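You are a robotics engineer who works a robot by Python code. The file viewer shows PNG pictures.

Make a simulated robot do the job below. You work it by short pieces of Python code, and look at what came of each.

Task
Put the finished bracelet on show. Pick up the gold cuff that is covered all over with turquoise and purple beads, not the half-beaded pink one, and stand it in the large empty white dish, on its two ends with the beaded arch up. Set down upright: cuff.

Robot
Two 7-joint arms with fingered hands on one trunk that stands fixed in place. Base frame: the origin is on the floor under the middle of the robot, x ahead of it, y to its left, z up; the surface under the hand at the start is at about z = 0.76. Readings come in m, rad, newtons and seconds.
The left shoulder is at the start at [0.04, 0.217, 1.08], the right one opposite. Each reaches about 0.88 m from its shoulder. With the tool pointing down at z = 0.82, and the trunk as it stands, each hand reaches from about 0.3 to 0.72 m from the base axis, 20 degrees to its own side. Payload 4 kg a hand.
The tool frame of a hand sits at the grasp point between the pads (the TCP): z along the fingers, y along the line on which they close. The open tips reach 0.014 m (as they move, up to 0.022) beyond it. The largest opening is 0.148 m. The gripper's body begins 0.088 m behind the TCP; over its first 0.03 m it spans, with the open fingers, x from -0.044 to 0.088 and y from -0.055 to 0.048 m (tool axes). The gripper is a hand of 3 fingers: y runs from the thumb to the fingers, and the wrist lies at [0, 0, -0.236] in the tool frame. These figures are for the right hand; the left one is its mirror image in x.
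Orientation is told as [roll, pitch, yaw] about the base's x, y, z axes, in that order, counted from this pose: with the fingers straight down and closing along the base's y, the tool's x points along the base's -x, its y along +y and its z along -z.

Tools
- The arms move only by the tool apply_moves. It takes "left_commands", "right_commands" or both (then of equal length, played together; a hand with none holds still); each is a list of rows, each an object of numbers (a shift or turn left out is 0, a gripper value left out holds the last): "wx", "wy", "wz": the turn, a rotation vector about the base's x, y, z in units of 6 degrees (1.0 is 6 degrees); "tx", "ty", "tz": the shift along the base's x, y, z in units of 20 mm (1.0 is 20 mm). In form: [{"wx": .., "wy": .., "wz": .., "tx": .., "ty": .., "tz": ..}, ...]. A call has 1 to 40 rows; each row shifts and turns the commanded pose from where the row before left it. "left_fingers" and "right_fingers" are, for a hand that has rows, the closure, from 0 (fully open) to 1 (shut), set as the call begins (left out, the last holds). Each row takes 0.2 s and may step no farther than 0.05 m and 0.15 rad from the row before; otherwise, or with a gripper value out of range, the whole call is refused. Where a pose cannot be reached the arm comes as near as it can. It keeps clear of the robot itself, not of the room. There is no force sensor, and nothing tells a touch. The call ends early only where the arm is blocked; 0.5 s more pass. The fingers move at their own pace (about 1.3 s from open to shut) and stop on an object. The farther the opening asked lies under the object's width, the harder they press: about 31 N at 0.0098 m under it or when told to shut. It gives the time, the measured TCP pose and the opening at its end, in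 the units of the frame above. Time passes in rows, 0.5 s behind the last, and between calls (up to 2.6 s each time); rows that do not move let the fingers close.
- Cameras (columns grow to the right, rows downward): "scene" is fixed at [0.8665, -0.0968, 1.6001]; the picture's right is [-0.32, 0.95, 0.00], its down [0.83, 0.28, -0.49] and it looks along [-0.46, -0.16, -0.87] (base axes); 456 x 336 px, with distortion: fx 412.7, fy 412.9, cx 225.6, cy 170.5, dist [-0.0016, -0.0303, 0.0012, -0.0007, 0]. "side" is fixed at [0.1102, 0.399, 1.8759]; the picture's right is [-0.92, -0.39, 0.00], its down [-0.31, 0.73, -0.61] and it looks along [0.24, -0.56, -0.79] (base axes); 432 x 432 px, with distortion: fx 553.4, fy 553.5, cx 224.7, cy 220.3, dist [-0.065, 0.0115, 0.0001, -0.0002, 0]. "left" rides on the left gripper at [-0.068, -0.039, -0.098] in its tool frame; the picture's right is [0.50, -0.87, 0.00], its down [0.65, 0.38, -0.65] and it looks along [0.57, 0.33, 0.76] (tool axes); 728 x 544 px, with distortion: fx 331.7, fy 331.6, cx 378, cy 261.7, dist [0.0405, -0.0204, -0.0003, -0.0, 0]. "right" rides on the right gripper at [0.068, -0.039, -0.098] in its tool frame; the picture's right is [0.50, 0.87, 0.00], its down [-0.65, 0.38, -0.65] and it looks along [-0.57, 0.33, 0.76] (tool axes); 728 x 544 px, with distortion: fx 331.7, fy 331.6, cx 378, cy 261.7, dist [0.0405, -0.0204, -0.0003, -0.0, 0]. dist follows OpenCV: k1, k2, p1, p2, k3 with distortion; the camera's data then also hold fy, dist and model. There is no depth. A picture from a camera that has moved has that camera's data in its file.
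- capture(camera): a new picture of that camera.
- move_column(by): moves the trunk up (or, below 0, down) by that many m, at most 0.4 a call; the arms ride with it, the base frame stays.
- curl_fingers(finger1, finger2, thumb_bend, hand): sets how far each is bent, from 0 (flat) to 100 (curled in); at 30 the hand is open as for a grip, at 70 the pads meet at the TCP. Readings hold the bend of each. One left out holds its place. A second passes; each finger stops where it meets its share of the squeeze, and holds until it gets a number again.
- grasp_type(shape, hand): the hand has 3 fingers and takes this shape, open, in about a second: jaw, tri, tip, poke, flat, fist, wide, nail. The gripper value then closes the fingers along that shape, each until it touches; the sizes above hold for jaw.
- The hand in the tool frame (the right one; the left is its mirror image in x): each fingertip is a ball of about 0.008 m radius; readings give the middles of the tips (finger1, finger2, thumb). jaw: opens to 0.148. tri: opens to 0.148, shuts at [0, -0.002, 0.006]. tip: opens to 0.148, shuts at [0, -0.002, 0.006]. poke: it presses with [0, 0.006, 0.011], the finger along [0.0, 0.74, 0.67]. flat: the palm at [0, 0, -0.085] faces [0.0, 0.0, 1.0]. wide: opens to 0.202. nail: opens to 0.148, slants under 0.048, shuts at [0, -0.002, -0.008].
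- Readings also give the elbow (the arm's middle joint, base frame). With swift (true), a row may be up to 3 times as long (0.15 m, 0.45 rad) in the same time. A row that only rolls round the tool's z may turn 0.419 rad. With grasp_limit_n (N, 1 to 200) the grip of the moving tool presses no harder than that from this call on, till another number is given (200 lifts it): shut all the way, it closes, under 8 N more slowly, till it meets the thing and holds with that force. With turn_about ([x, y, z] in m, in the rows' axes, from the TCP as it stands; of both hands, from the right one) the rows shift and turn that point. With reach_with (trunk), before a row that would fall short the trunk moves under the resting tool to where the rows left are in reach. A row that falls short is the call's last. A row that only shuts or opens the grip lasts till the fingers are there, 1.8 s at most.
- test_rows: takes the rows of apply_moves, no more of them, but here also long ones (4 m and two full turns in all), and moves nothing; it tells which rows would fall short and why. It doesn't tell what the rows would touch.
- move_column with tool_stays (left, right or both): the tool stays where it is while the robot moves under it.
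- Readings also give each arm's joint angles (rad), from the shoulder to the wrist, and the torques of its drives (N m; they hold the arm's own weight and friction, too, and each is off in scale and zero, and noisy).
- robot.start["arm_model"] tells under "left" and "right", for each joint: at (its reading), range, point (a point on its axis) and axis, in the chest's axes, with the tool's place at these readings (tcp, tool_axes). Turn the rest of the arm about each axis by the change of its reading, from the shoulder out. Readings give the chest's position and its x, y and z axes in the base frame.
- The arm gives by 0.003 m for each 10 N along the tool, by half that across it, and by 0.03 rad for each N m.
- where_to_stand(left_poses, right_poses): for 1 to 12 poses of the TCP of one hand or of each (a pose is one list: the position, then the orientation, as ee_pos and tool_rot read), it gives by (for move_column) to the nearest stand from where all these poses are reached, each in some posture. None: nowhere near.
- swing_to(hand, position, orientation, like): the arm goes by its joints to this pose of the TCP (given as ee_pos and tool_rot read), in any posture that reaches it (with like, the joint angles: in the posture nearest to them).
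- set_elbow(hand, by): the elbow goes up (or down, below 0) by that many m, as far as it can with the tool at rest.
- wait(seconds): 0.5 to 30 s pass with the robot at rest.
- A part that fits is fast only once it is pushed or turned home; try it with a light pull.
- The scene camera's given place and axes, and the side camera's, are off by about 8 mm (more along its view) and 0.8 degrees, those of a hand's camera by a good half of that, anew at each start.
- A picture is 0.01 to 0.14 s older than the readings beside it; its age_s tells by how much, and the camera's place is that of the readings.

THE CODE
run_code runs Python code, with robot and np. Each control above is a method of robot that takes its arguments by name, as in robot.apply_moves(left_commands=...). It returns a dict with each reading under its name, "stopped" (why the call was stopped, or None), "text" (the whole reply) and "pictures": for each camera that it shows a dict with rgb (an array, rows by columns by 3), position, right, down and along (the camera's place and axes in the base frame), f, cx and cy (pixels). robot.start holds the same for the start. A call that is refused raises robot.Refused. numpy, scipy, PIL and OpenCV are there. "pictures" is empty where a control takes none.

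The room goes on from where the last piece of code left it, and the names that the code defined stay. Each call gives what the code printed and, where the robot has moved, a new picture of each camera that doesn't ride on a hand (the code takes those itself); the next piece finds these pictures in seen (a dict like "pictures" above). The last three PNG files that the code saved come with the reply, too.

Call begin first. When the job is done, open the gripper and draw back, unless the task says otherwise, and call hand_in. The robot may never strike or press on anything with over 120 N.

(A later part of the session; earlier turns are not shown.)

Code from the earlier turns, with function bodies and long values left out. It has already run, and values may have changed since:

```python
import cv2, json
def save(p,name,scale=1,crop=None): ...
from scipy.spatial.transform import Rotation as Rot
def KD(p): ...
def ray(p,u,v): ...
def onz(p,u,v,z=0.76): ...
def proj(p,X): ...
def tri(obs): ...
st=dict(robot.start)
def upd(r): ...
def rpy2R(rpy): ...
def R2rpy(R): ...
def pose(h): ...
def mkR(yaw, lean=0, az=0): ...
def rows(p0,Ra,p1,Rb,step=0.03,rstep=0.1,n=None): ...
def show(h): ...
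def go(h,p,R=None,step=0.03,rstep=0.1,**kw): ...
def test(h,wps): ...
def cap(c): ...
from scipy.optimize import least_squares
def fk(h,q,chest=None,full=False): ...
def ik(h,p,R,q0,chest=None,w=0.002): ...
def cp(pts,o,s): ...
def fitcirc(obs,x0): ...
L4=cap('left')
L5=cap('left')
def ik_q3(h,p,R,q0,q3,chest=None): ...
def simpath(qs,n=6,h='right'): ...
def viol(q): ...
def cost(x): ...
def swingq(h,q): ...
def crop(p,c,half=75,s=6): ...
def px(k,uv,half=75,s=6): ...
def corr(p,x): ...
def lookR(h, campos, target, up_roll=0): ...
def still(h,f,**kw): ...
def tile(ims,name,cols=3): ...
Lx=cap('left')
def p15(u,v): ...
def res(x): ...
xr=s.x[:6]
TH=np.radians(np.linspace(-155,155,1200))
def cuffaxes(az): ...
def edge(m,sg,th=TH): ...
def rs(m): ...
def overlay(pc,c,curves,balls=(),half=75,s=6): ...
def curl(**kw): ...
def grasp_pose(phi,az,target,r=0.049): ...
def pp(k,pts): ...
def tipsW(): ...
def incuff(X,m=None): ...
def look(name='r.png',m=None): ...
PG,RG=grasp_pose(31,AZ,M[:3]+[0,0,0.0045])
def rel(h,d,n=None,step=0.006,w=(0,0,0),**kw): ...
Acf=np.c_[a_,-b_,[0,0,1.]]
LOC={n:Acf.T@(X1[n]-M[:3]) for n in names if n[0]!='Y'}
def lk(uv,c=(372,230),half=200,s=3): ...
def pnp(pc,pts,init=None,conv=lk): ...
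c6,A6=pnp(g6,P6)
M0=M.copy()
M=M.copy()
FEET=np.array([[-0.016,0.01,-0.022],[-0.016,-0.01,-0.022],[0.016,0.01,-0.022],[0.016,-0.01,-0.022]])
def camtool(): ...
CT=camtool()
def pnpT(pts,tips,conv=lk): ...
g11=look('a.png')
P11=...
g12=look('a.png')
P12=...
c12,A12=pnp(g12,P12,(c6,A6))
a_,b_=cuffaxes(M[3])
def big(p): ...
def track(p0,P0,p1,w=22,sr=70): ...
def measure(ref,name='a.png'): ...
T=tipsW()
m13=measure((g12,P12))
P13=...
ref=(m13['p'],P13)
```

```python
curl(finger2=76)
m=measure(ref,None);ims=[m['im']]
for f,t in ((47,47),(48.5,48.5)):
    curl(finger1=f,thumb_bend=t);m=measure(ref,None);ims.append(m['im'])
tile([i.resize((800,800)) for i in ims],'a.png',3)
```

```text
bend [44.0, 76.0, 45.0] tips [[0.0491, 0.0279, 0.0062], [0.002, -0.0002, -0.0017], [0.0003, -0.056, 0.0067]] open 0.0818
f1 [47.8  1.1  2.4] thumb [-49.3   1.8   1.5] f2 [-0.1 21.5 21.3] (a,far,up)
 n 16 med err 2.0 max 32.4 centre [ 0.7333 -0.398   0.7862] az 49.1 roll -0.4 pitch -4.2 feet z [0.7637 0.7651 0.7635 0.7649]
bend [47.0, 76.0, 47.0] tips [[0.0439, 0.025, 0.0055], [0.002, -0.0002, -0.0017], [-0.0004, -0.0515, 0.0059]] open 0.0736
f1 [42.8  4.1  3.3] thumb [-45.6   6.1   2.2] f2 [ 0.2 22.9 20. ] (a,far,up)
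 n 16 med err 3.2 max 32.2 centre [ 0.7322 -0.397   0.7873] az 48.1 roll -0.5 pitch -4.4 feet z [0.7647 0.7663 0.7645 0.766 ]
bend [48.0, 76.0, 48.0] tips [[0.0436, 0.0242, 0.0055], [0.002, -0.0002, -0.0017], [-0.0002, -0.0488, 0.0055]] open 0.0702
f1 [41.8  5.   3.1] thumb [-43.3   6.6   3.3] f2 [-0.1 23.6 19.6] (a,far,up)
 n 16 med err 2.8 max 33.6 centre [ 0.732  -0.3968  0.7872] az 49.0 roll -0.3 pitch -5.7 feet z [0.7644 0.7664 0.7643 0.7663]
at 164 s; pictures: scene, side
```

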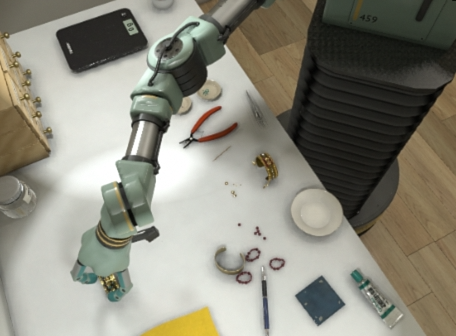

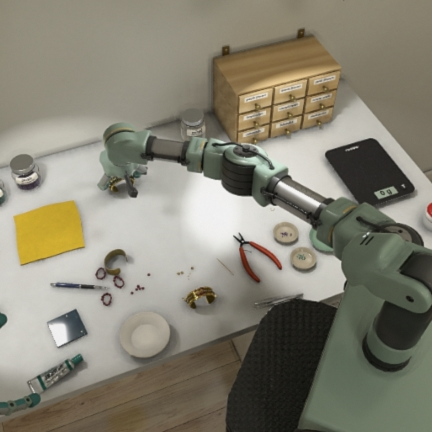

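```python
def pnpT(pts,tips,conv=lk,quiet=False):
    pts=dict(pts);c0=RG.T@(M0[:3]-PG);A0=RG.T@Acf
    for it in range(6):
        L=np.array([LOC[n] for n in pts]);U=np.array([conv(v) for v in pts.values()])
        f=lambda x:(proj(CT,c0+x[:3]+L@(Rot.from_rotvec(x[3:]).as_matrix()@A0).T)-U).ravel()
        s=least_squares(f,np.zeros(6),x_scale=0.01,loss='soft_l1')
        e=np.linalg.norm(s.fun.reshape(-1,2),axis=1)
        if e.max()<5 or len(pts)<8: break
        pts.pop(list(pts)[int(e.argmax())])
    c=c0+s.x[:3];A=Rot.from_rotvec(s.x[3:]).as_matrix()@A0
    t=(np.array(tips)-c)@A*1000*np.array([1,-1,1])
    print('f1',t[0].round(1),'thumb',t[2].round(1),'f2',t[1].round(1),'(a,far,up) used',len(pts))
    return c,A
m=measure(ref,'b.png')
```

```text
f1 [41.8  5.2  3.8] thumb [-43.4   5.    3.8] f2 [-0.6 23.  20.1] (a,far,up) used 11
 n 16 med err 2.5 max 33.8 centre [ 0.7326 -0.3974  0.7867] az 50.3 roll -0.6 pitch -6.0 feet z [0.7639 0.766  0.7636 0.7657]
at 164 s; pictures: b.png
```

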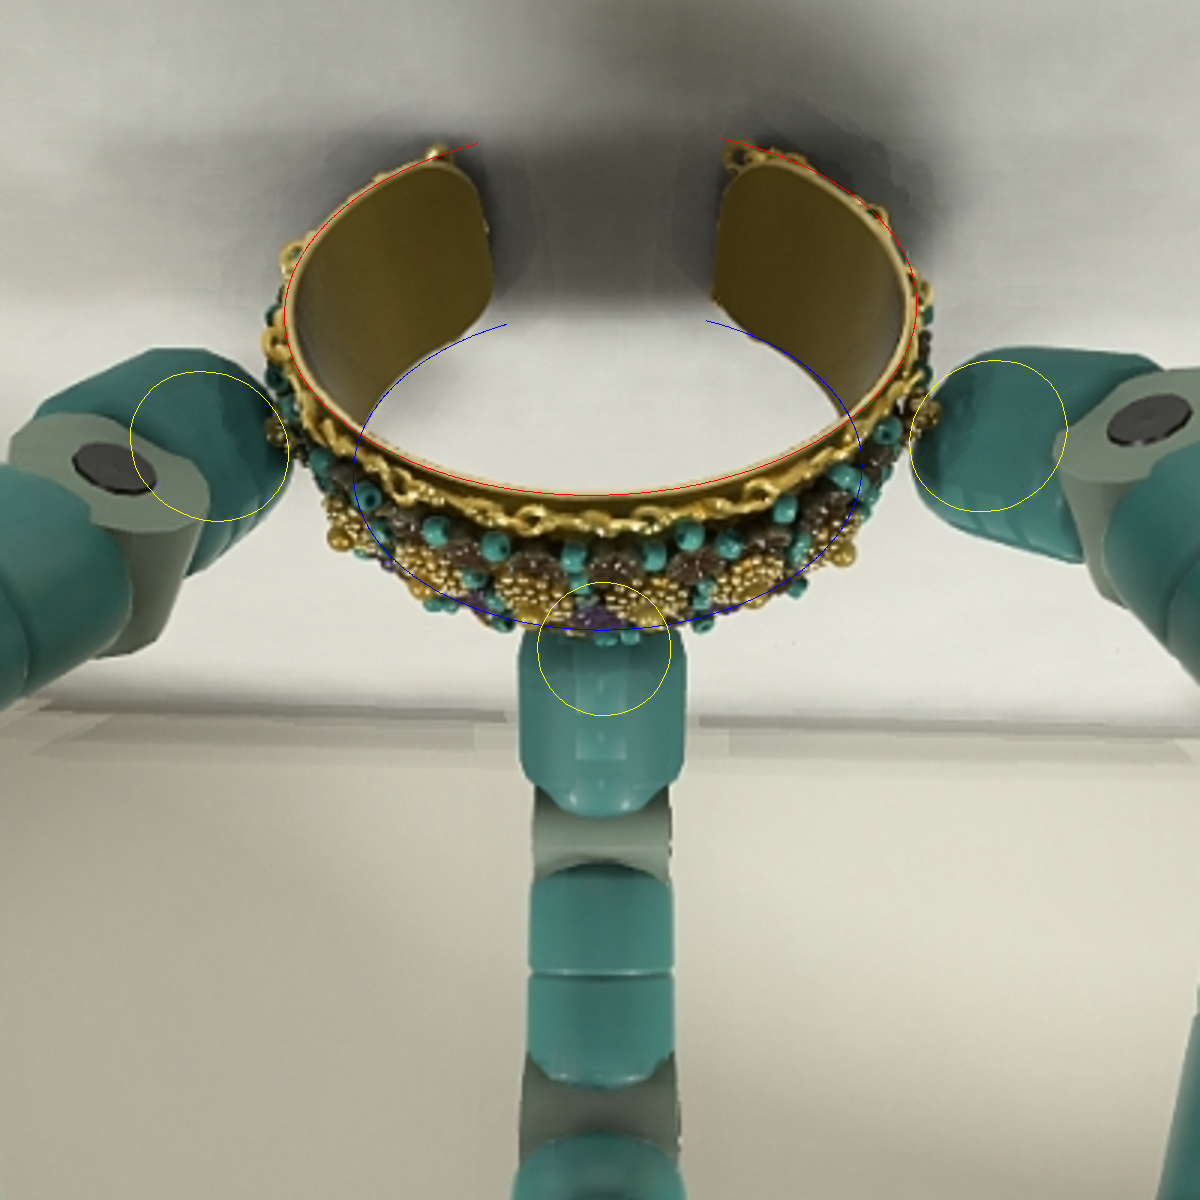

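```python
curl(finger2=73)
m=measure(ref,None);ims=[m['im']]
for f,t in ((49.5,49.5),(50.5,50.2)):
    curl(finger1=f,thumb_bend=t);m=measure(ref,None);ims.append(m['im'])
tile([i.crop((100,50,1100,950)).resize((600,540)) for i in ims],'a.png',3)
m['im'].save('b.png')
```

```text
bend [48.0, 73.0, 48.0] tips [[0.0436, 0.0242, 0.0055], [-0.0017, 0.0009, 0.0021], [-0.0002, -0.0488, 0.0055]] open 0.0701
f1 [41.7  5.1  3.9] thumb [-43.4   4.7   4. ] f2 [-1.7 27.8 18.5] (a,far,up) used 11
 n 16 med err 3.0 max 33.8 centre [ 0.7327 -0.3975  0.7866] az 50.4 roll -0.5 pitch -5.9 feet z [0.7638 0.7659 0.7635 0.7656]
bend [49.0, 73.0, 49.0] tips [[0.0418, 0.0233, 0.0061], [-0.0017, 0.0009, 0.0021], [0.001, -0.0479, 0.0062]] open 0.0676
f1 [40.2  7.   3. ] thumb [-41.9   8.2   1.8] f2 [-0.8 30.4 16.7] (a,far,up) used 9
 n 15 med err 9.6 max 35.2 centre [ 0.7312 -0.396   0.7871] az 48.2 roll -0.6 pitch -7.8 feet z [0.7642 0.7669 0.7638 0.7665]
bend [50.0, 73.0, 50.0] tips [[0.039, 0.0206, 0.0059], [-0.0017, 0.0009, 0.0021], [0.0007, -0.0452, 0.0066]] open 0.0631
f1 [38.3 10.   0.6] thumb [-37.7  14.9   0.2] f2 [ 2.3 34.5 13.3] (a,far,up) used 7
 n 12 med err 9.1 max 34.6 centre [ 0.7275 -0.3945  0.7891] az 46.0 roll 0.6 pitch -10.2 feet z [0.7655 0.769  0.7658 0.7694]
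at 168 s; pictures: scene, side, a.png, b.png
```

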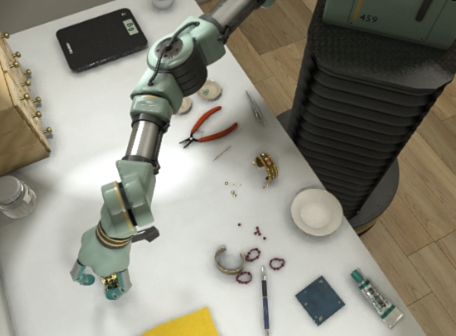

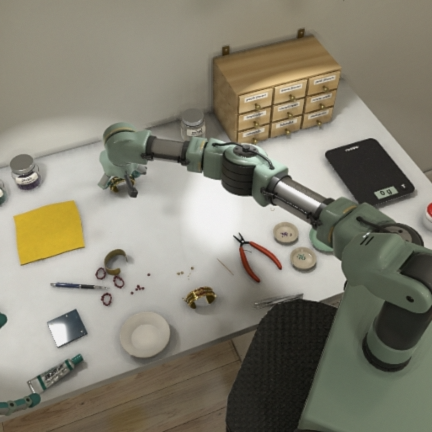

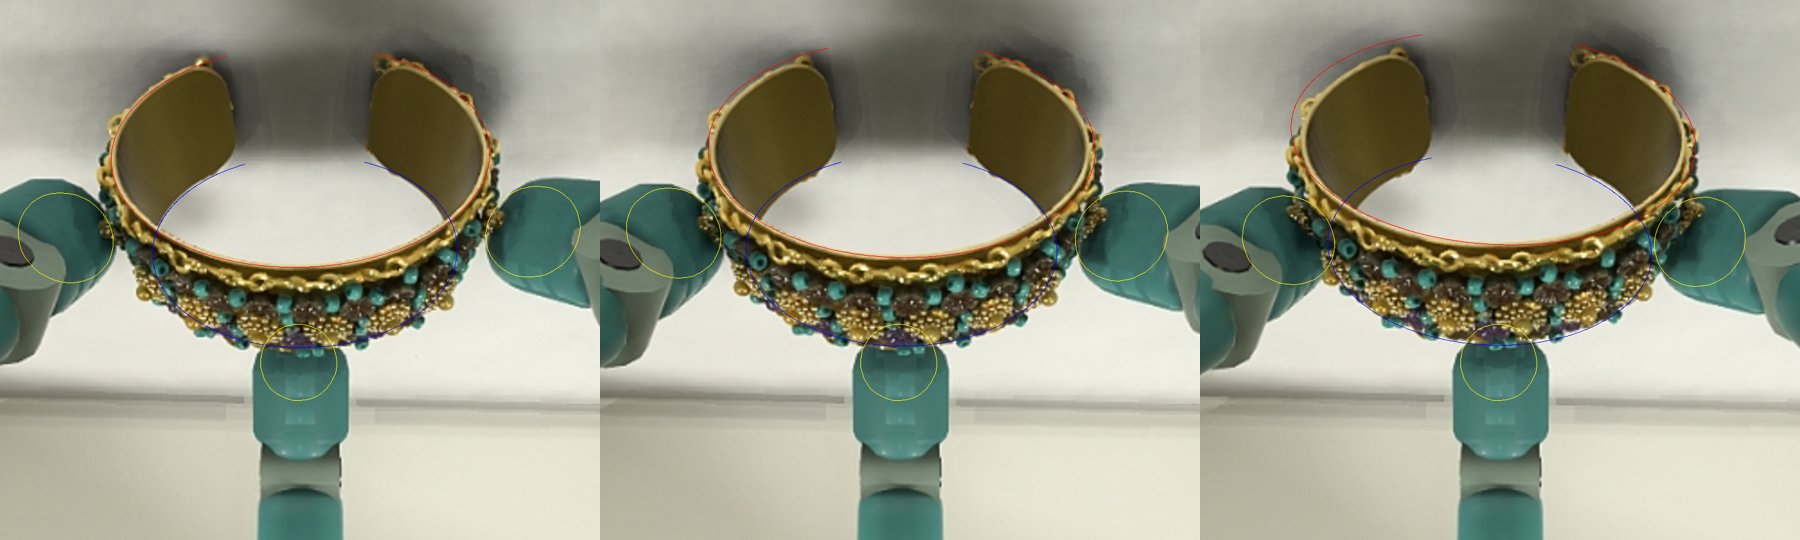

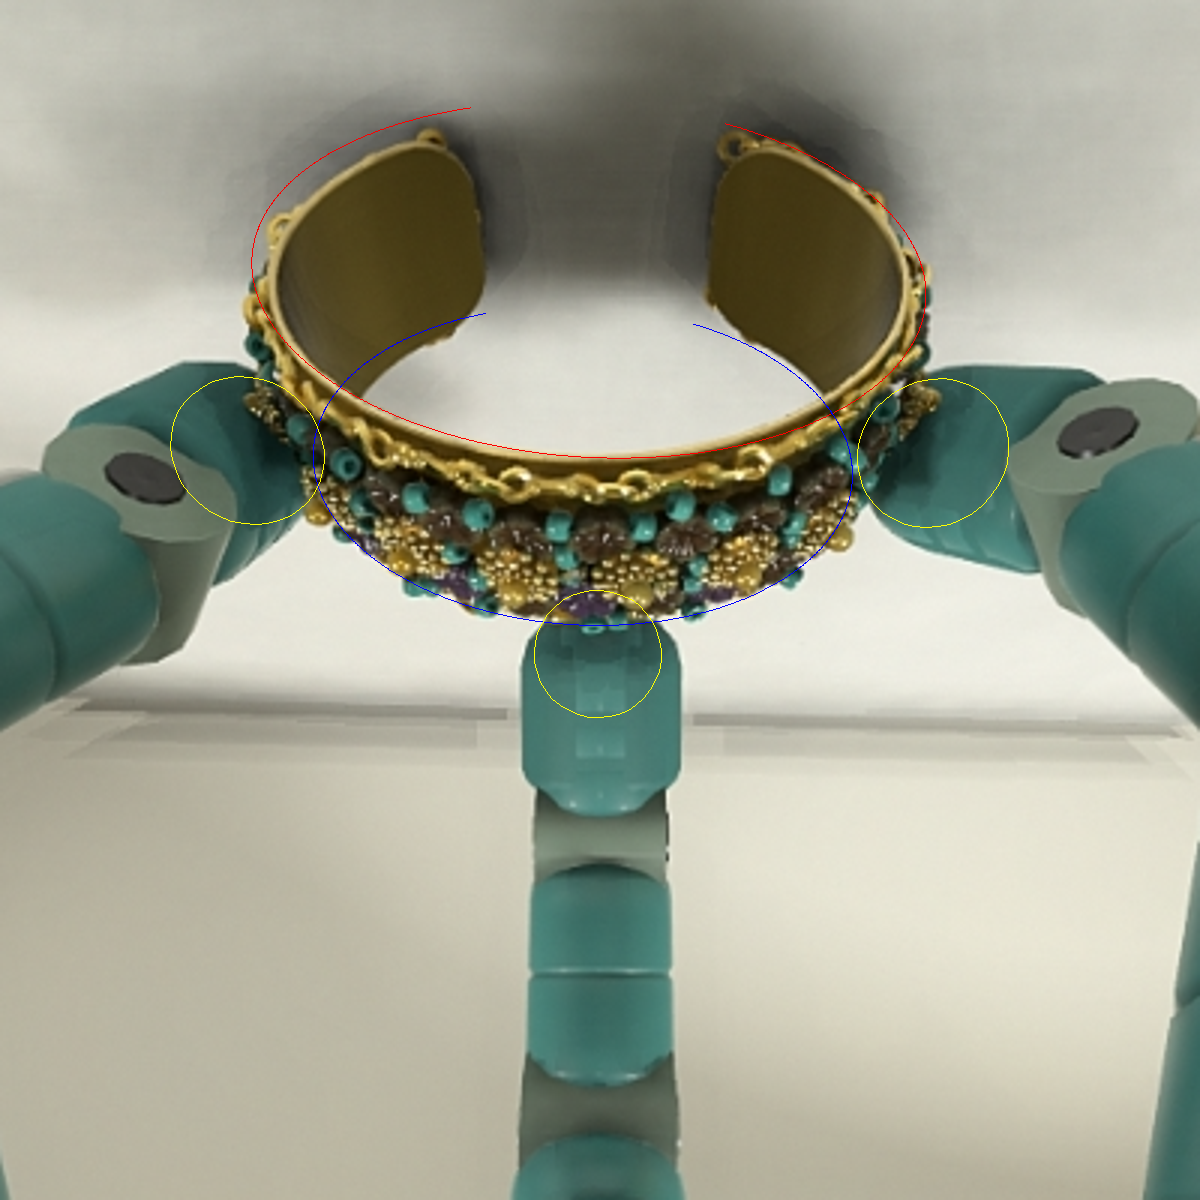

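```python
for f in (49.3,48.3,47,44):
    curl(finger1=f,thumb_bend=f)
curl(finger2=66)
m=measure(ref,'b.png')
tile([crop(Lx,(435,115),40,10).rotate(180),crop(L5,(230,62),40,10),crop(L4,(410,180),40,10)],'a.png',3)
```

```text
bend [50.0, 73.0, 50.0] tips [[0.0378, 0.0225, 0.006], [-0.0017, 0.0009, 0.0021], [-0.0005, -0.0443, 0.0055]] open 0.0631
bend [48.0, 73.0, 48.0] tips [[0.0424, 0.0243, 0.0058], [-0.0017, 0.0009, 0.0021], [0.0003, -0.049, 0.0052]] open 0.0694
bend [47.0, 73.0, 47.0] tips [[0.0433, 0.0251, 0.006], [-0.0017, 0.0009, 0.0021], [-0.0001, -0.0514, 0.0066]] open 0.0722
bend [44.0, 73.0, 45.0] tips [[0.0481, 0.0284, 0.0062], [-0.0017, 0.0009, 0.0021], [-0.0001, -0.056, 0.0061]] open 0.0811
bend [44.0, 66.0, 45.0] tips [[0.0481, 0.0284, 0.0062], [-0.0136, 0.0079, 0.0061], [-0.0001, -0.056, 0.0061]] open 0.0811
f1 [48.7  5.6  2.7] thumb [-48.5   5.3   2.2] f2 [ 0.1 43.2 24. ] (a,far,up) used 16
 n 16 med err 1.6 max 3.4 centre [ 0.7299 -0.3962  0.7864] az 49.1 roll -0.2 pitch -1.4 feet z [0.7642 0.7647 0.7641 0.7646]
at 173 s; pictures: scene, side, b.png
```

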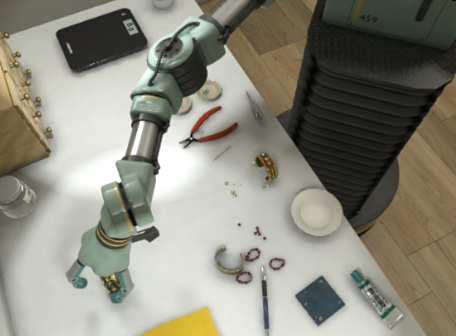

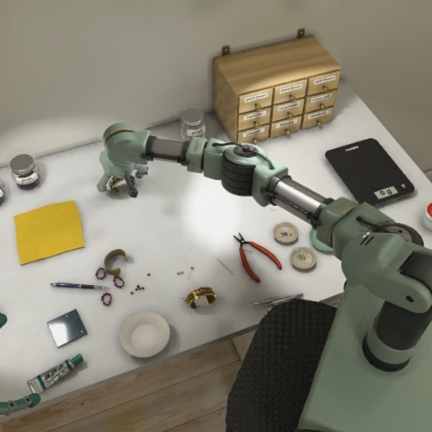

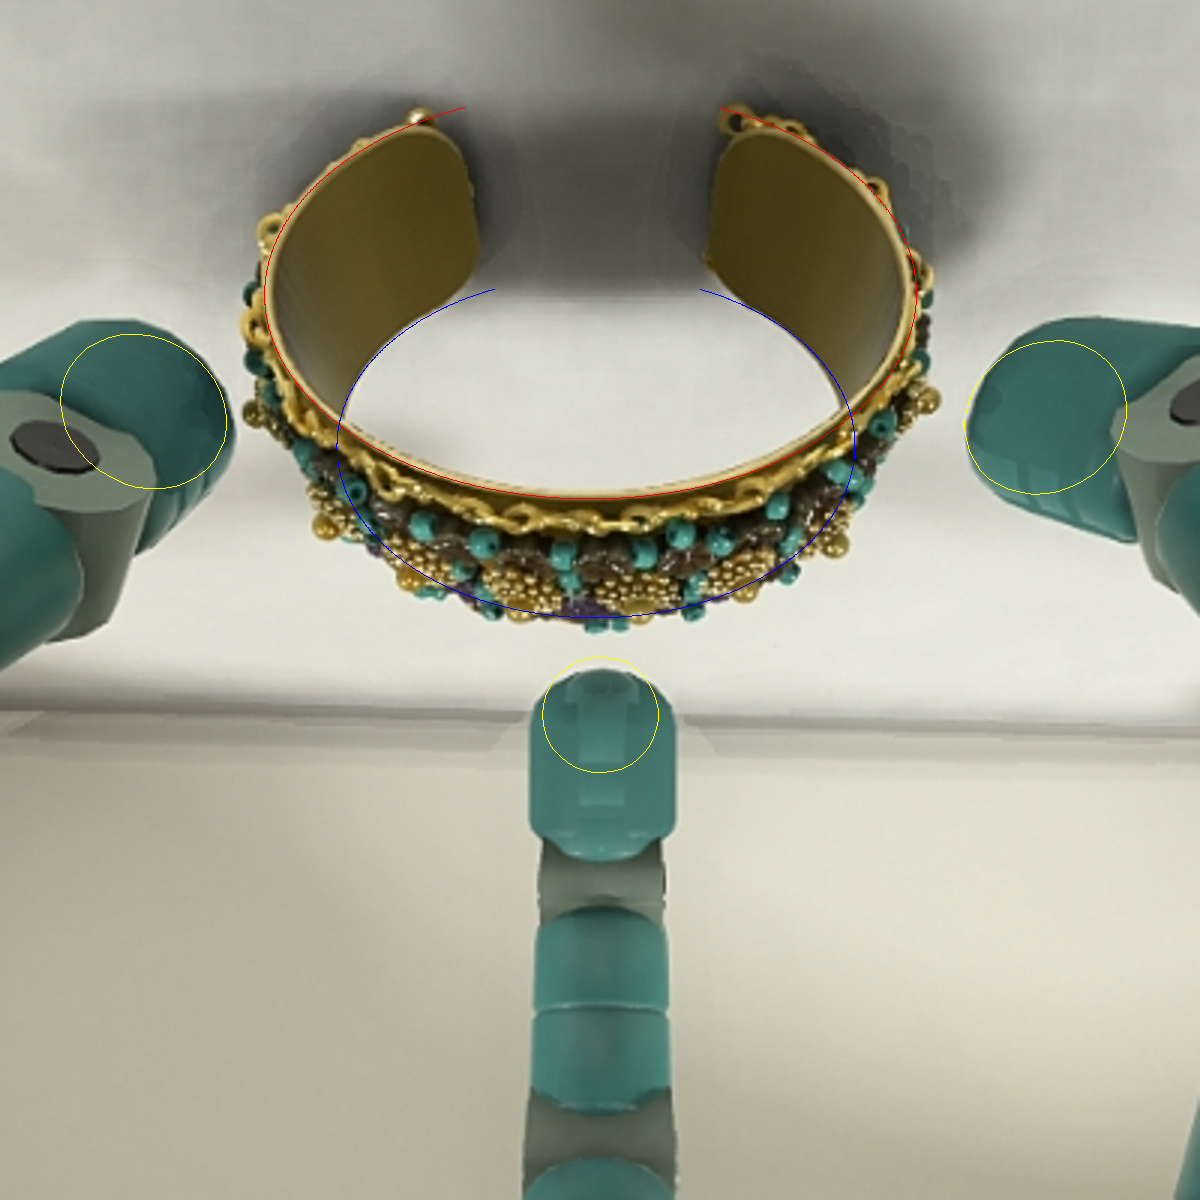

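View /workdir/runs/start0/a.png

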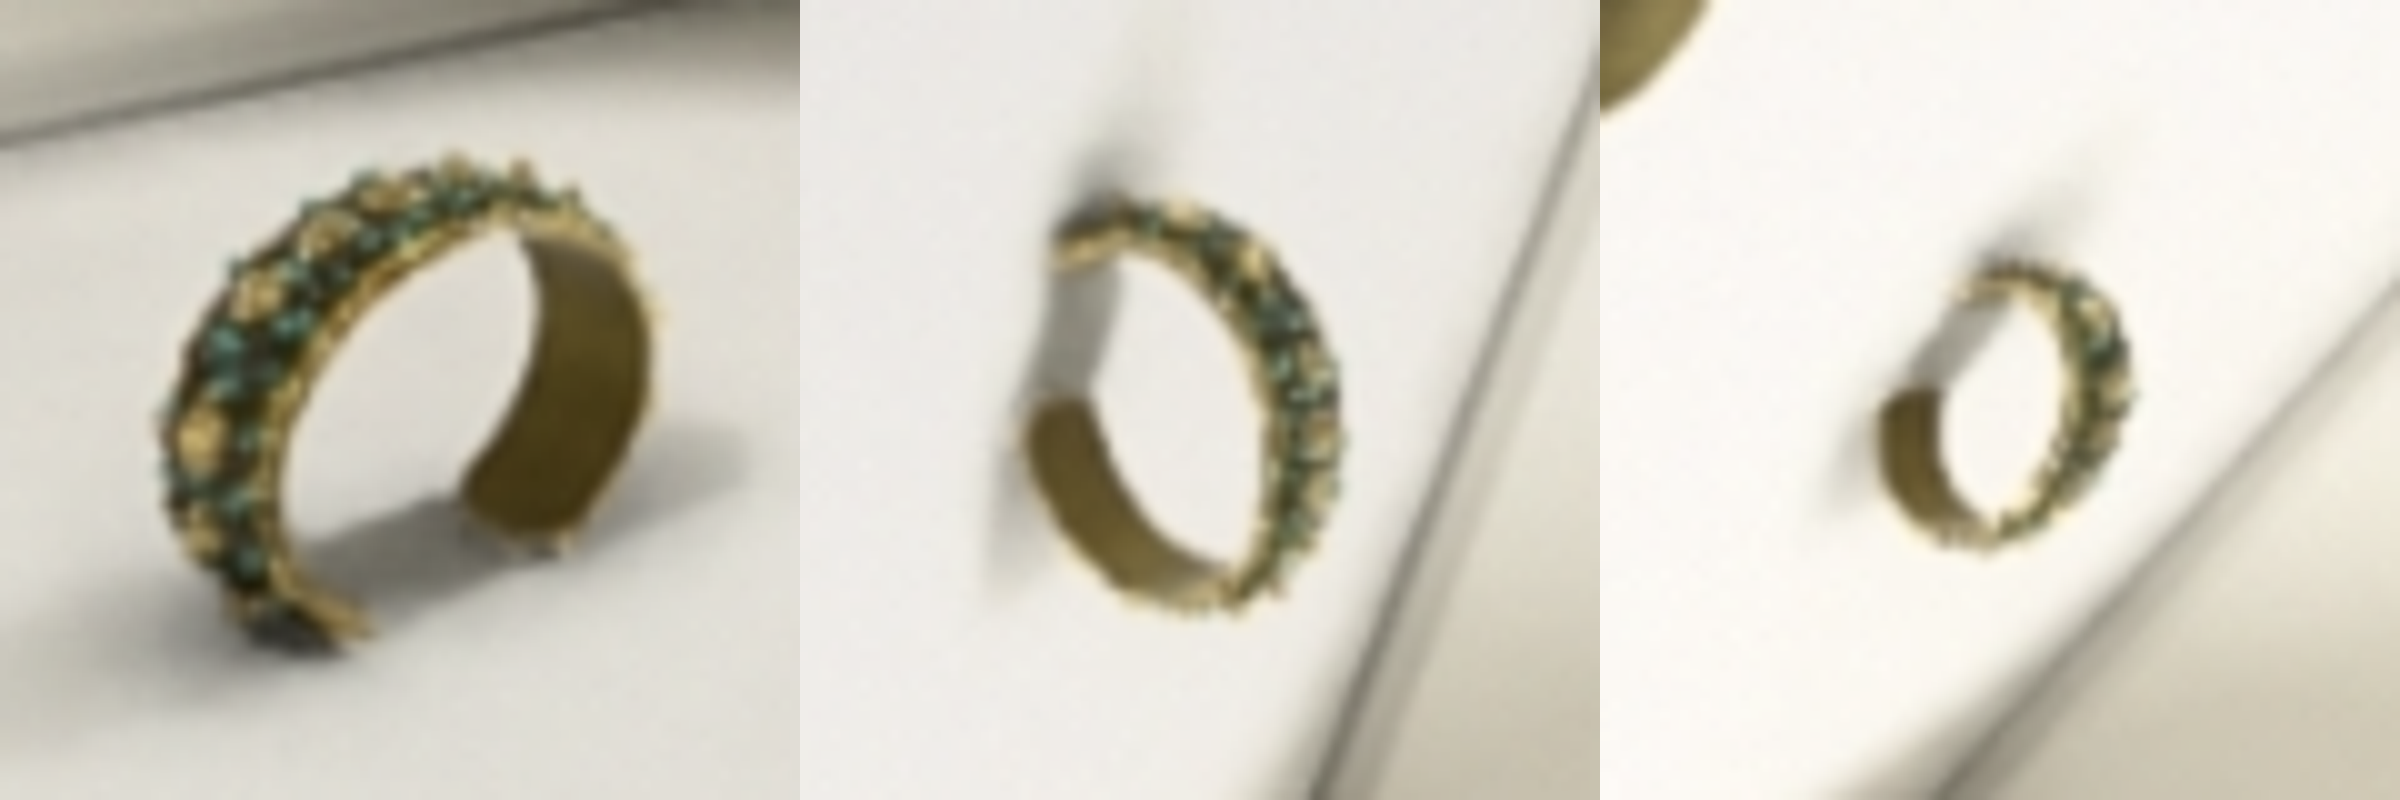

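```python
rel('right',-b_*0.0075+[0,0,-0.0052],n=5)
m=measure((g12,P12),None)
curl(finger1=47,thumb_bend=47)
m=measure((g12,P12),'b.png')
```

```text
right pos [0.7434, -0.4074, 0.804] rpy [0.292, -0.464, -1.304] open 0.0811 bend [44.0, 66.0, 45.0] q [1.367, 0.503, -1.288, 0.773, 1.292, -1.499, 0.421] elbow [0.3716, -0.3656, 1.0166] chest [0.0066, 0.0004, 1.0757]
f1 [49.1 -2.3 -2. ] thumb [-48.1  -1.9  -2.8] f2 [ 0.6 35.5 19.3] (a,far,up) used 14
 n 15 med err 1.2 max 23.4 centre [ 0.7291 -0.3957  0.7869] az 48.8 roll -0.4 pitch -1.2 feet z [0.7648 0.7652 0.7645 0.765 ]
bend [47.0, 66.0, 47.0] tips [[0.0438, 0.025, 0.0062], [-0.0136, 0.0079, 0.0061], [-0.0002, -0.0509, 0.006]] open 0.073
f1 [43.7 -0.1 -1.3] thumb [-44.    0.2  -1.9] f2 [ 0.1 35.8 18.6] (a,far,up) used 12
 n 15 med err 1.4 max 23.1 centre [ 0.729  -0.3955  0.7871] az 49.1 roll -0.6 pitch -1.6 feet z [0.765  0.7656 0.7647 0.7653]
at 175 s; pictures: scene, side, b.png
```

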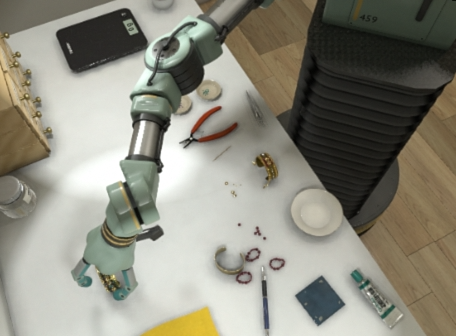

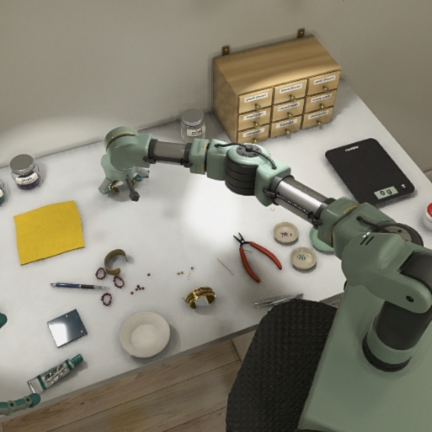

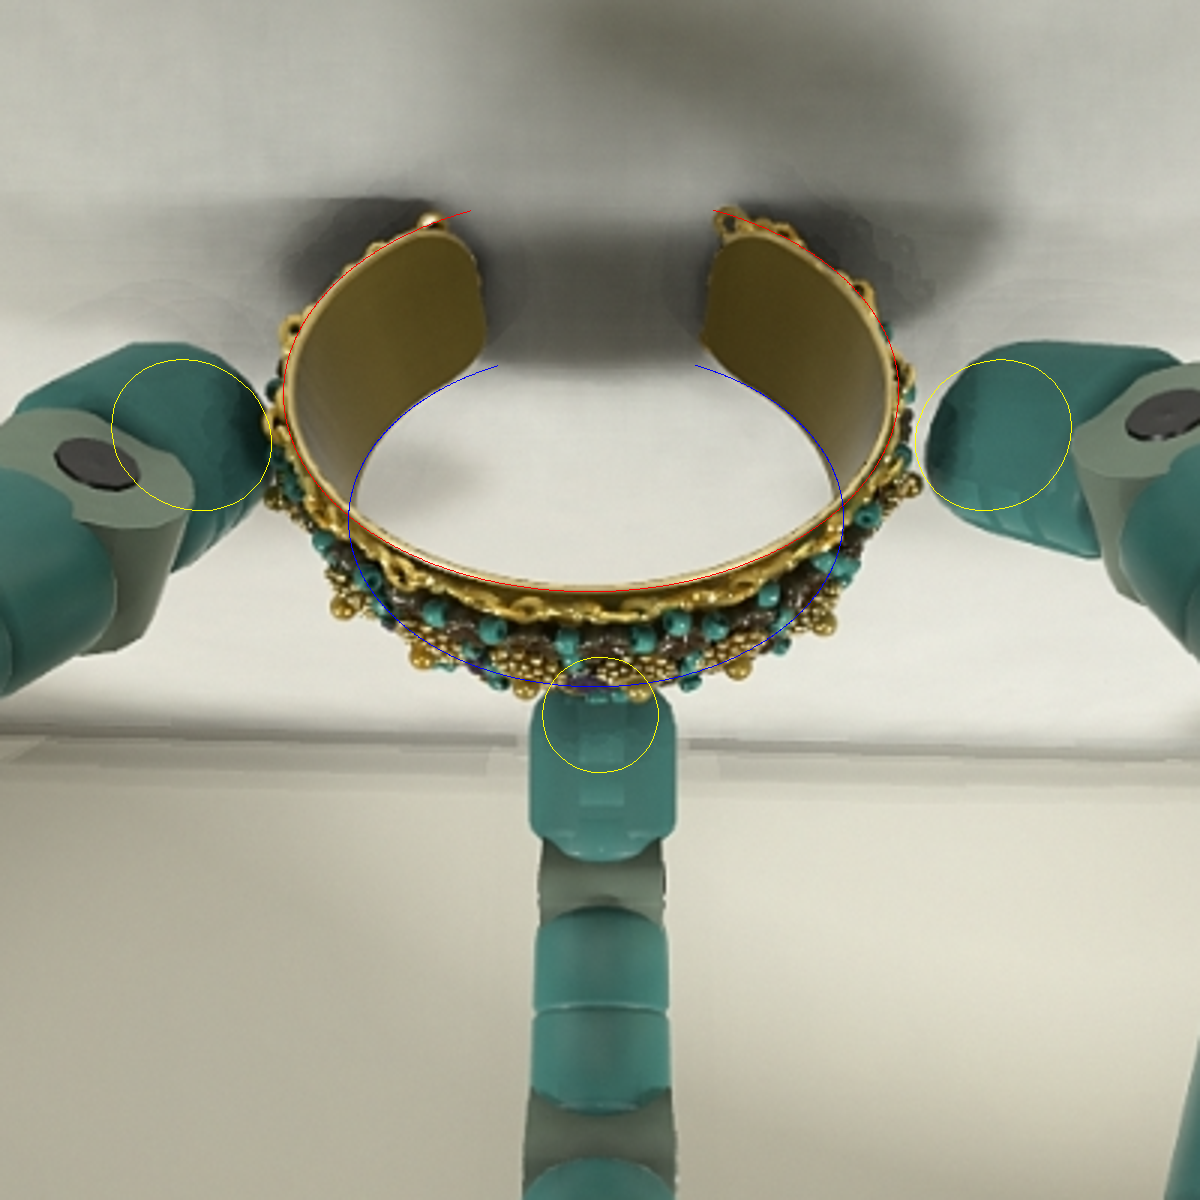

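```python
P15=dict(F1=(274,496),F2=(343,607),F3=(423,657),F4=(524,686),F5=(638,688),F6=(737,667),F7=(822,623),F8=(909,486),T1=(322,541),T2=(371,579),T3=(435,613),T4=(492,628),T5=(567,641),E1=(430,221),E2=(727,219),E3=(705,336))
ref=(m['p'],P15)
curl(finger2=70)
curl(finger1=51.2,thumb_bend=51)
m=measure(ref,'a.png')
upd(robot.wait(seconds=3))
m=measure(ref,'b.png')
```

```text
bend [47.0, 70.0, 47.0] tips [[0.0438, 0.025, 0.0062], [-0.0072, 0.0042, 0.0062], [-0.0002, -0.0509, 0.006]] open 0.073
bend [49.0, 70.0, 50.0] tips [[0.0401, 0.0244, 0.0059], [-0.0072, 0.0042, 0.0062], [0.0, -0.0449, 0.0059]] open 0.0642
f1 [39.2 -2.2 -1.8] thumb [-40.9  -1.4  -1.6] f2 [-1.7 23.1 16.5] (a,far,up) used 9
 n 9 med err 1.5 max 3.8 centre [ 0.7338 -0.3966  0.7885] az 48.7 roll -0.0 pitch 5.6 feet z [0.7676 0.7656 0.7676 0.7656]
f1 [38.  -2.1 -2.8] thumb [-40.9  -1.7  -1.8] f2 [-2.5 24.  16.2] (a,far,up) used 9
 n 9 med err 1.4 max 4.4 centre [ 0.7333 -0.3961  0.7884] az 50.2 roll -0.3 pitch 4.9 feet z [0.7675 0.7657 0.7673 0.7656]
at 180 s; pictures: scene, side, a.png, b.png
```

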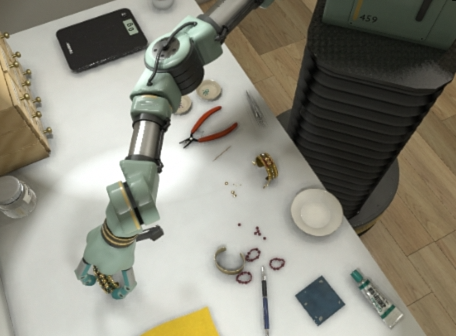

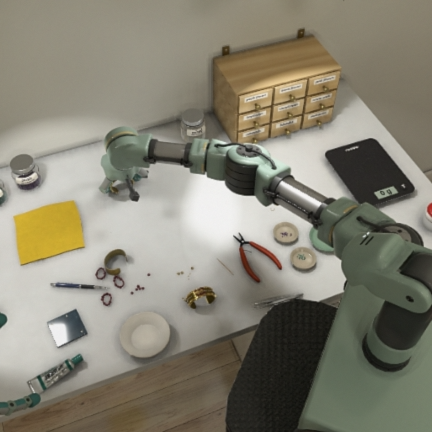

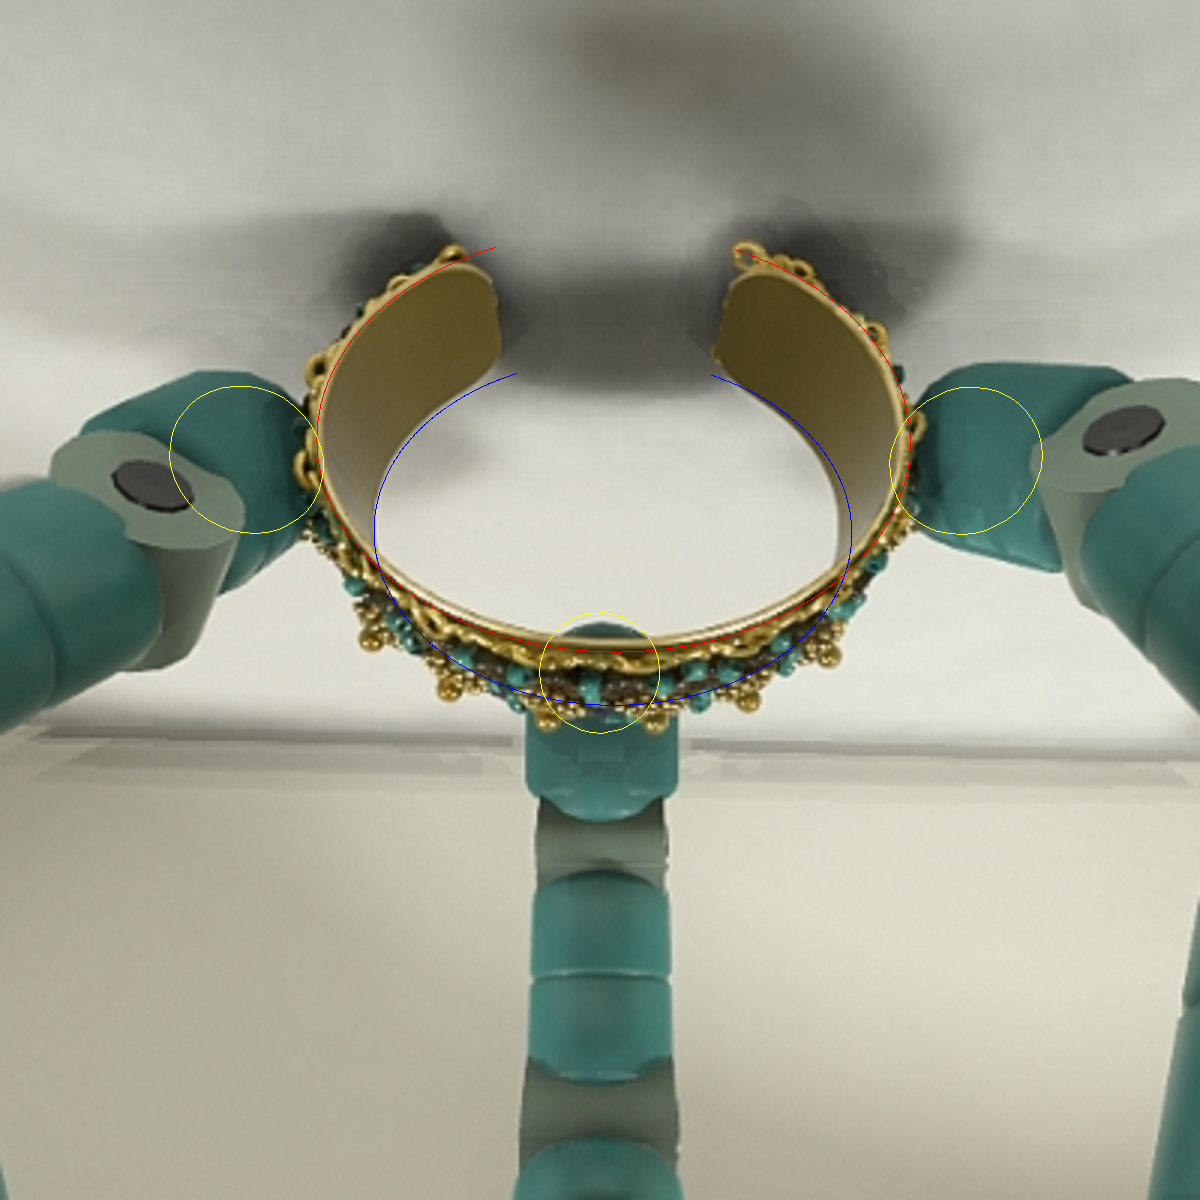

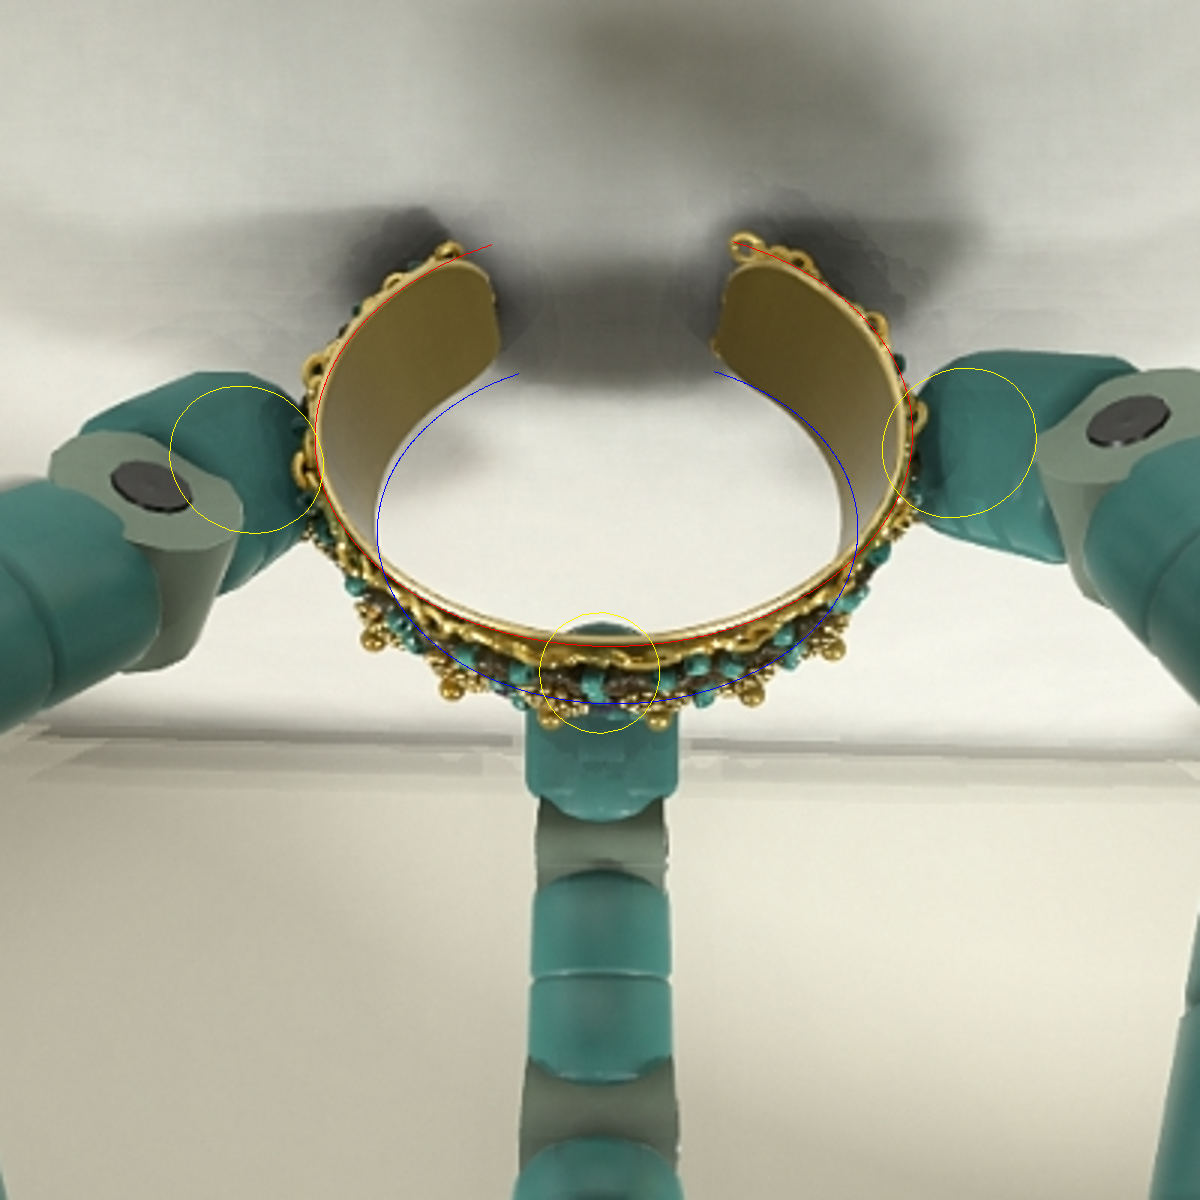

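```python
P16=dict(F2=(374,640),F3=(452,688),F4=(550,717),F5=(659,717),F6=(751,693),F7=(832,649),T1=(354,586),T2=(398,624),T3=(460,658),T4=(524,672),T5=(594,684),E1=(449,251),E2=(743,246),E3=(717,345))
pnpT(P16,st['right_fingertips']);ref=(m['p'],P16)
rel('right',[0,0,0.005],n=4)
m=measure(ref,'a.png');print(st['right_fingertips'])
upd(robot.wait(seconds=6))
m=measure(ref,'b.png');print(st['right_fingertips'])
```

```text
f1 [38.2 -3.2 -2.2] thumb [-40.7   0.1  -2.3] f2 [-1.6 24.  16.7] (a,far,up) used 14
right pos [0.742, -0.4061, 0.8064] rpy [0.292, -0.464, -1.304] open 0.0642 bend [49.0, 70.0, 50.0] q [1.372, 0.506, -1.286, 0.784, 1.297, -1.513, 0.428] elbow [0.3694, -0.3706, 1.0203] chest [0.0066, 0.0004, 1.0757]
f1 [38.2 -3.2 -2.2] thumb [-40.7   0.1  -2.3] f2 [-1.6 24.  16.7] (a,far,up) used 14
 n 14 med err 1.4 max 2.9 centre [ 0.7316 -0.3948  0.7912] az 48.1 roll -1.3 pitch 5.8 feet z [0.7707 0.7687 0.77   0.7679]
[[0.0413, 0.0224, 0.0061], [-0.0072, 0.0042, 0.0062], [0.0, -0.0449, 0.0059]]
f1 [37.3 -7.9 -0.3] thumb [-39.8  -2.8  -1.2] f2 [-1.5 21.6 15.4] (a,far,up) used 12
 n 12 med err 1.4 max 3.0 centre [ 0.7347 -0.3969  0.7908] az 46.4 roll -2.2 pitch 1.6 feet z [0.7697 0.7691 0.7685 0.7679]
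[[0.0407, 0.0224, 0.0057], [-0.0072, 0.0042, 0.0062], [0.0003, -0.0435, 0.0048]]
at 187 s; pictures: scene, side, a.png, b.png
```

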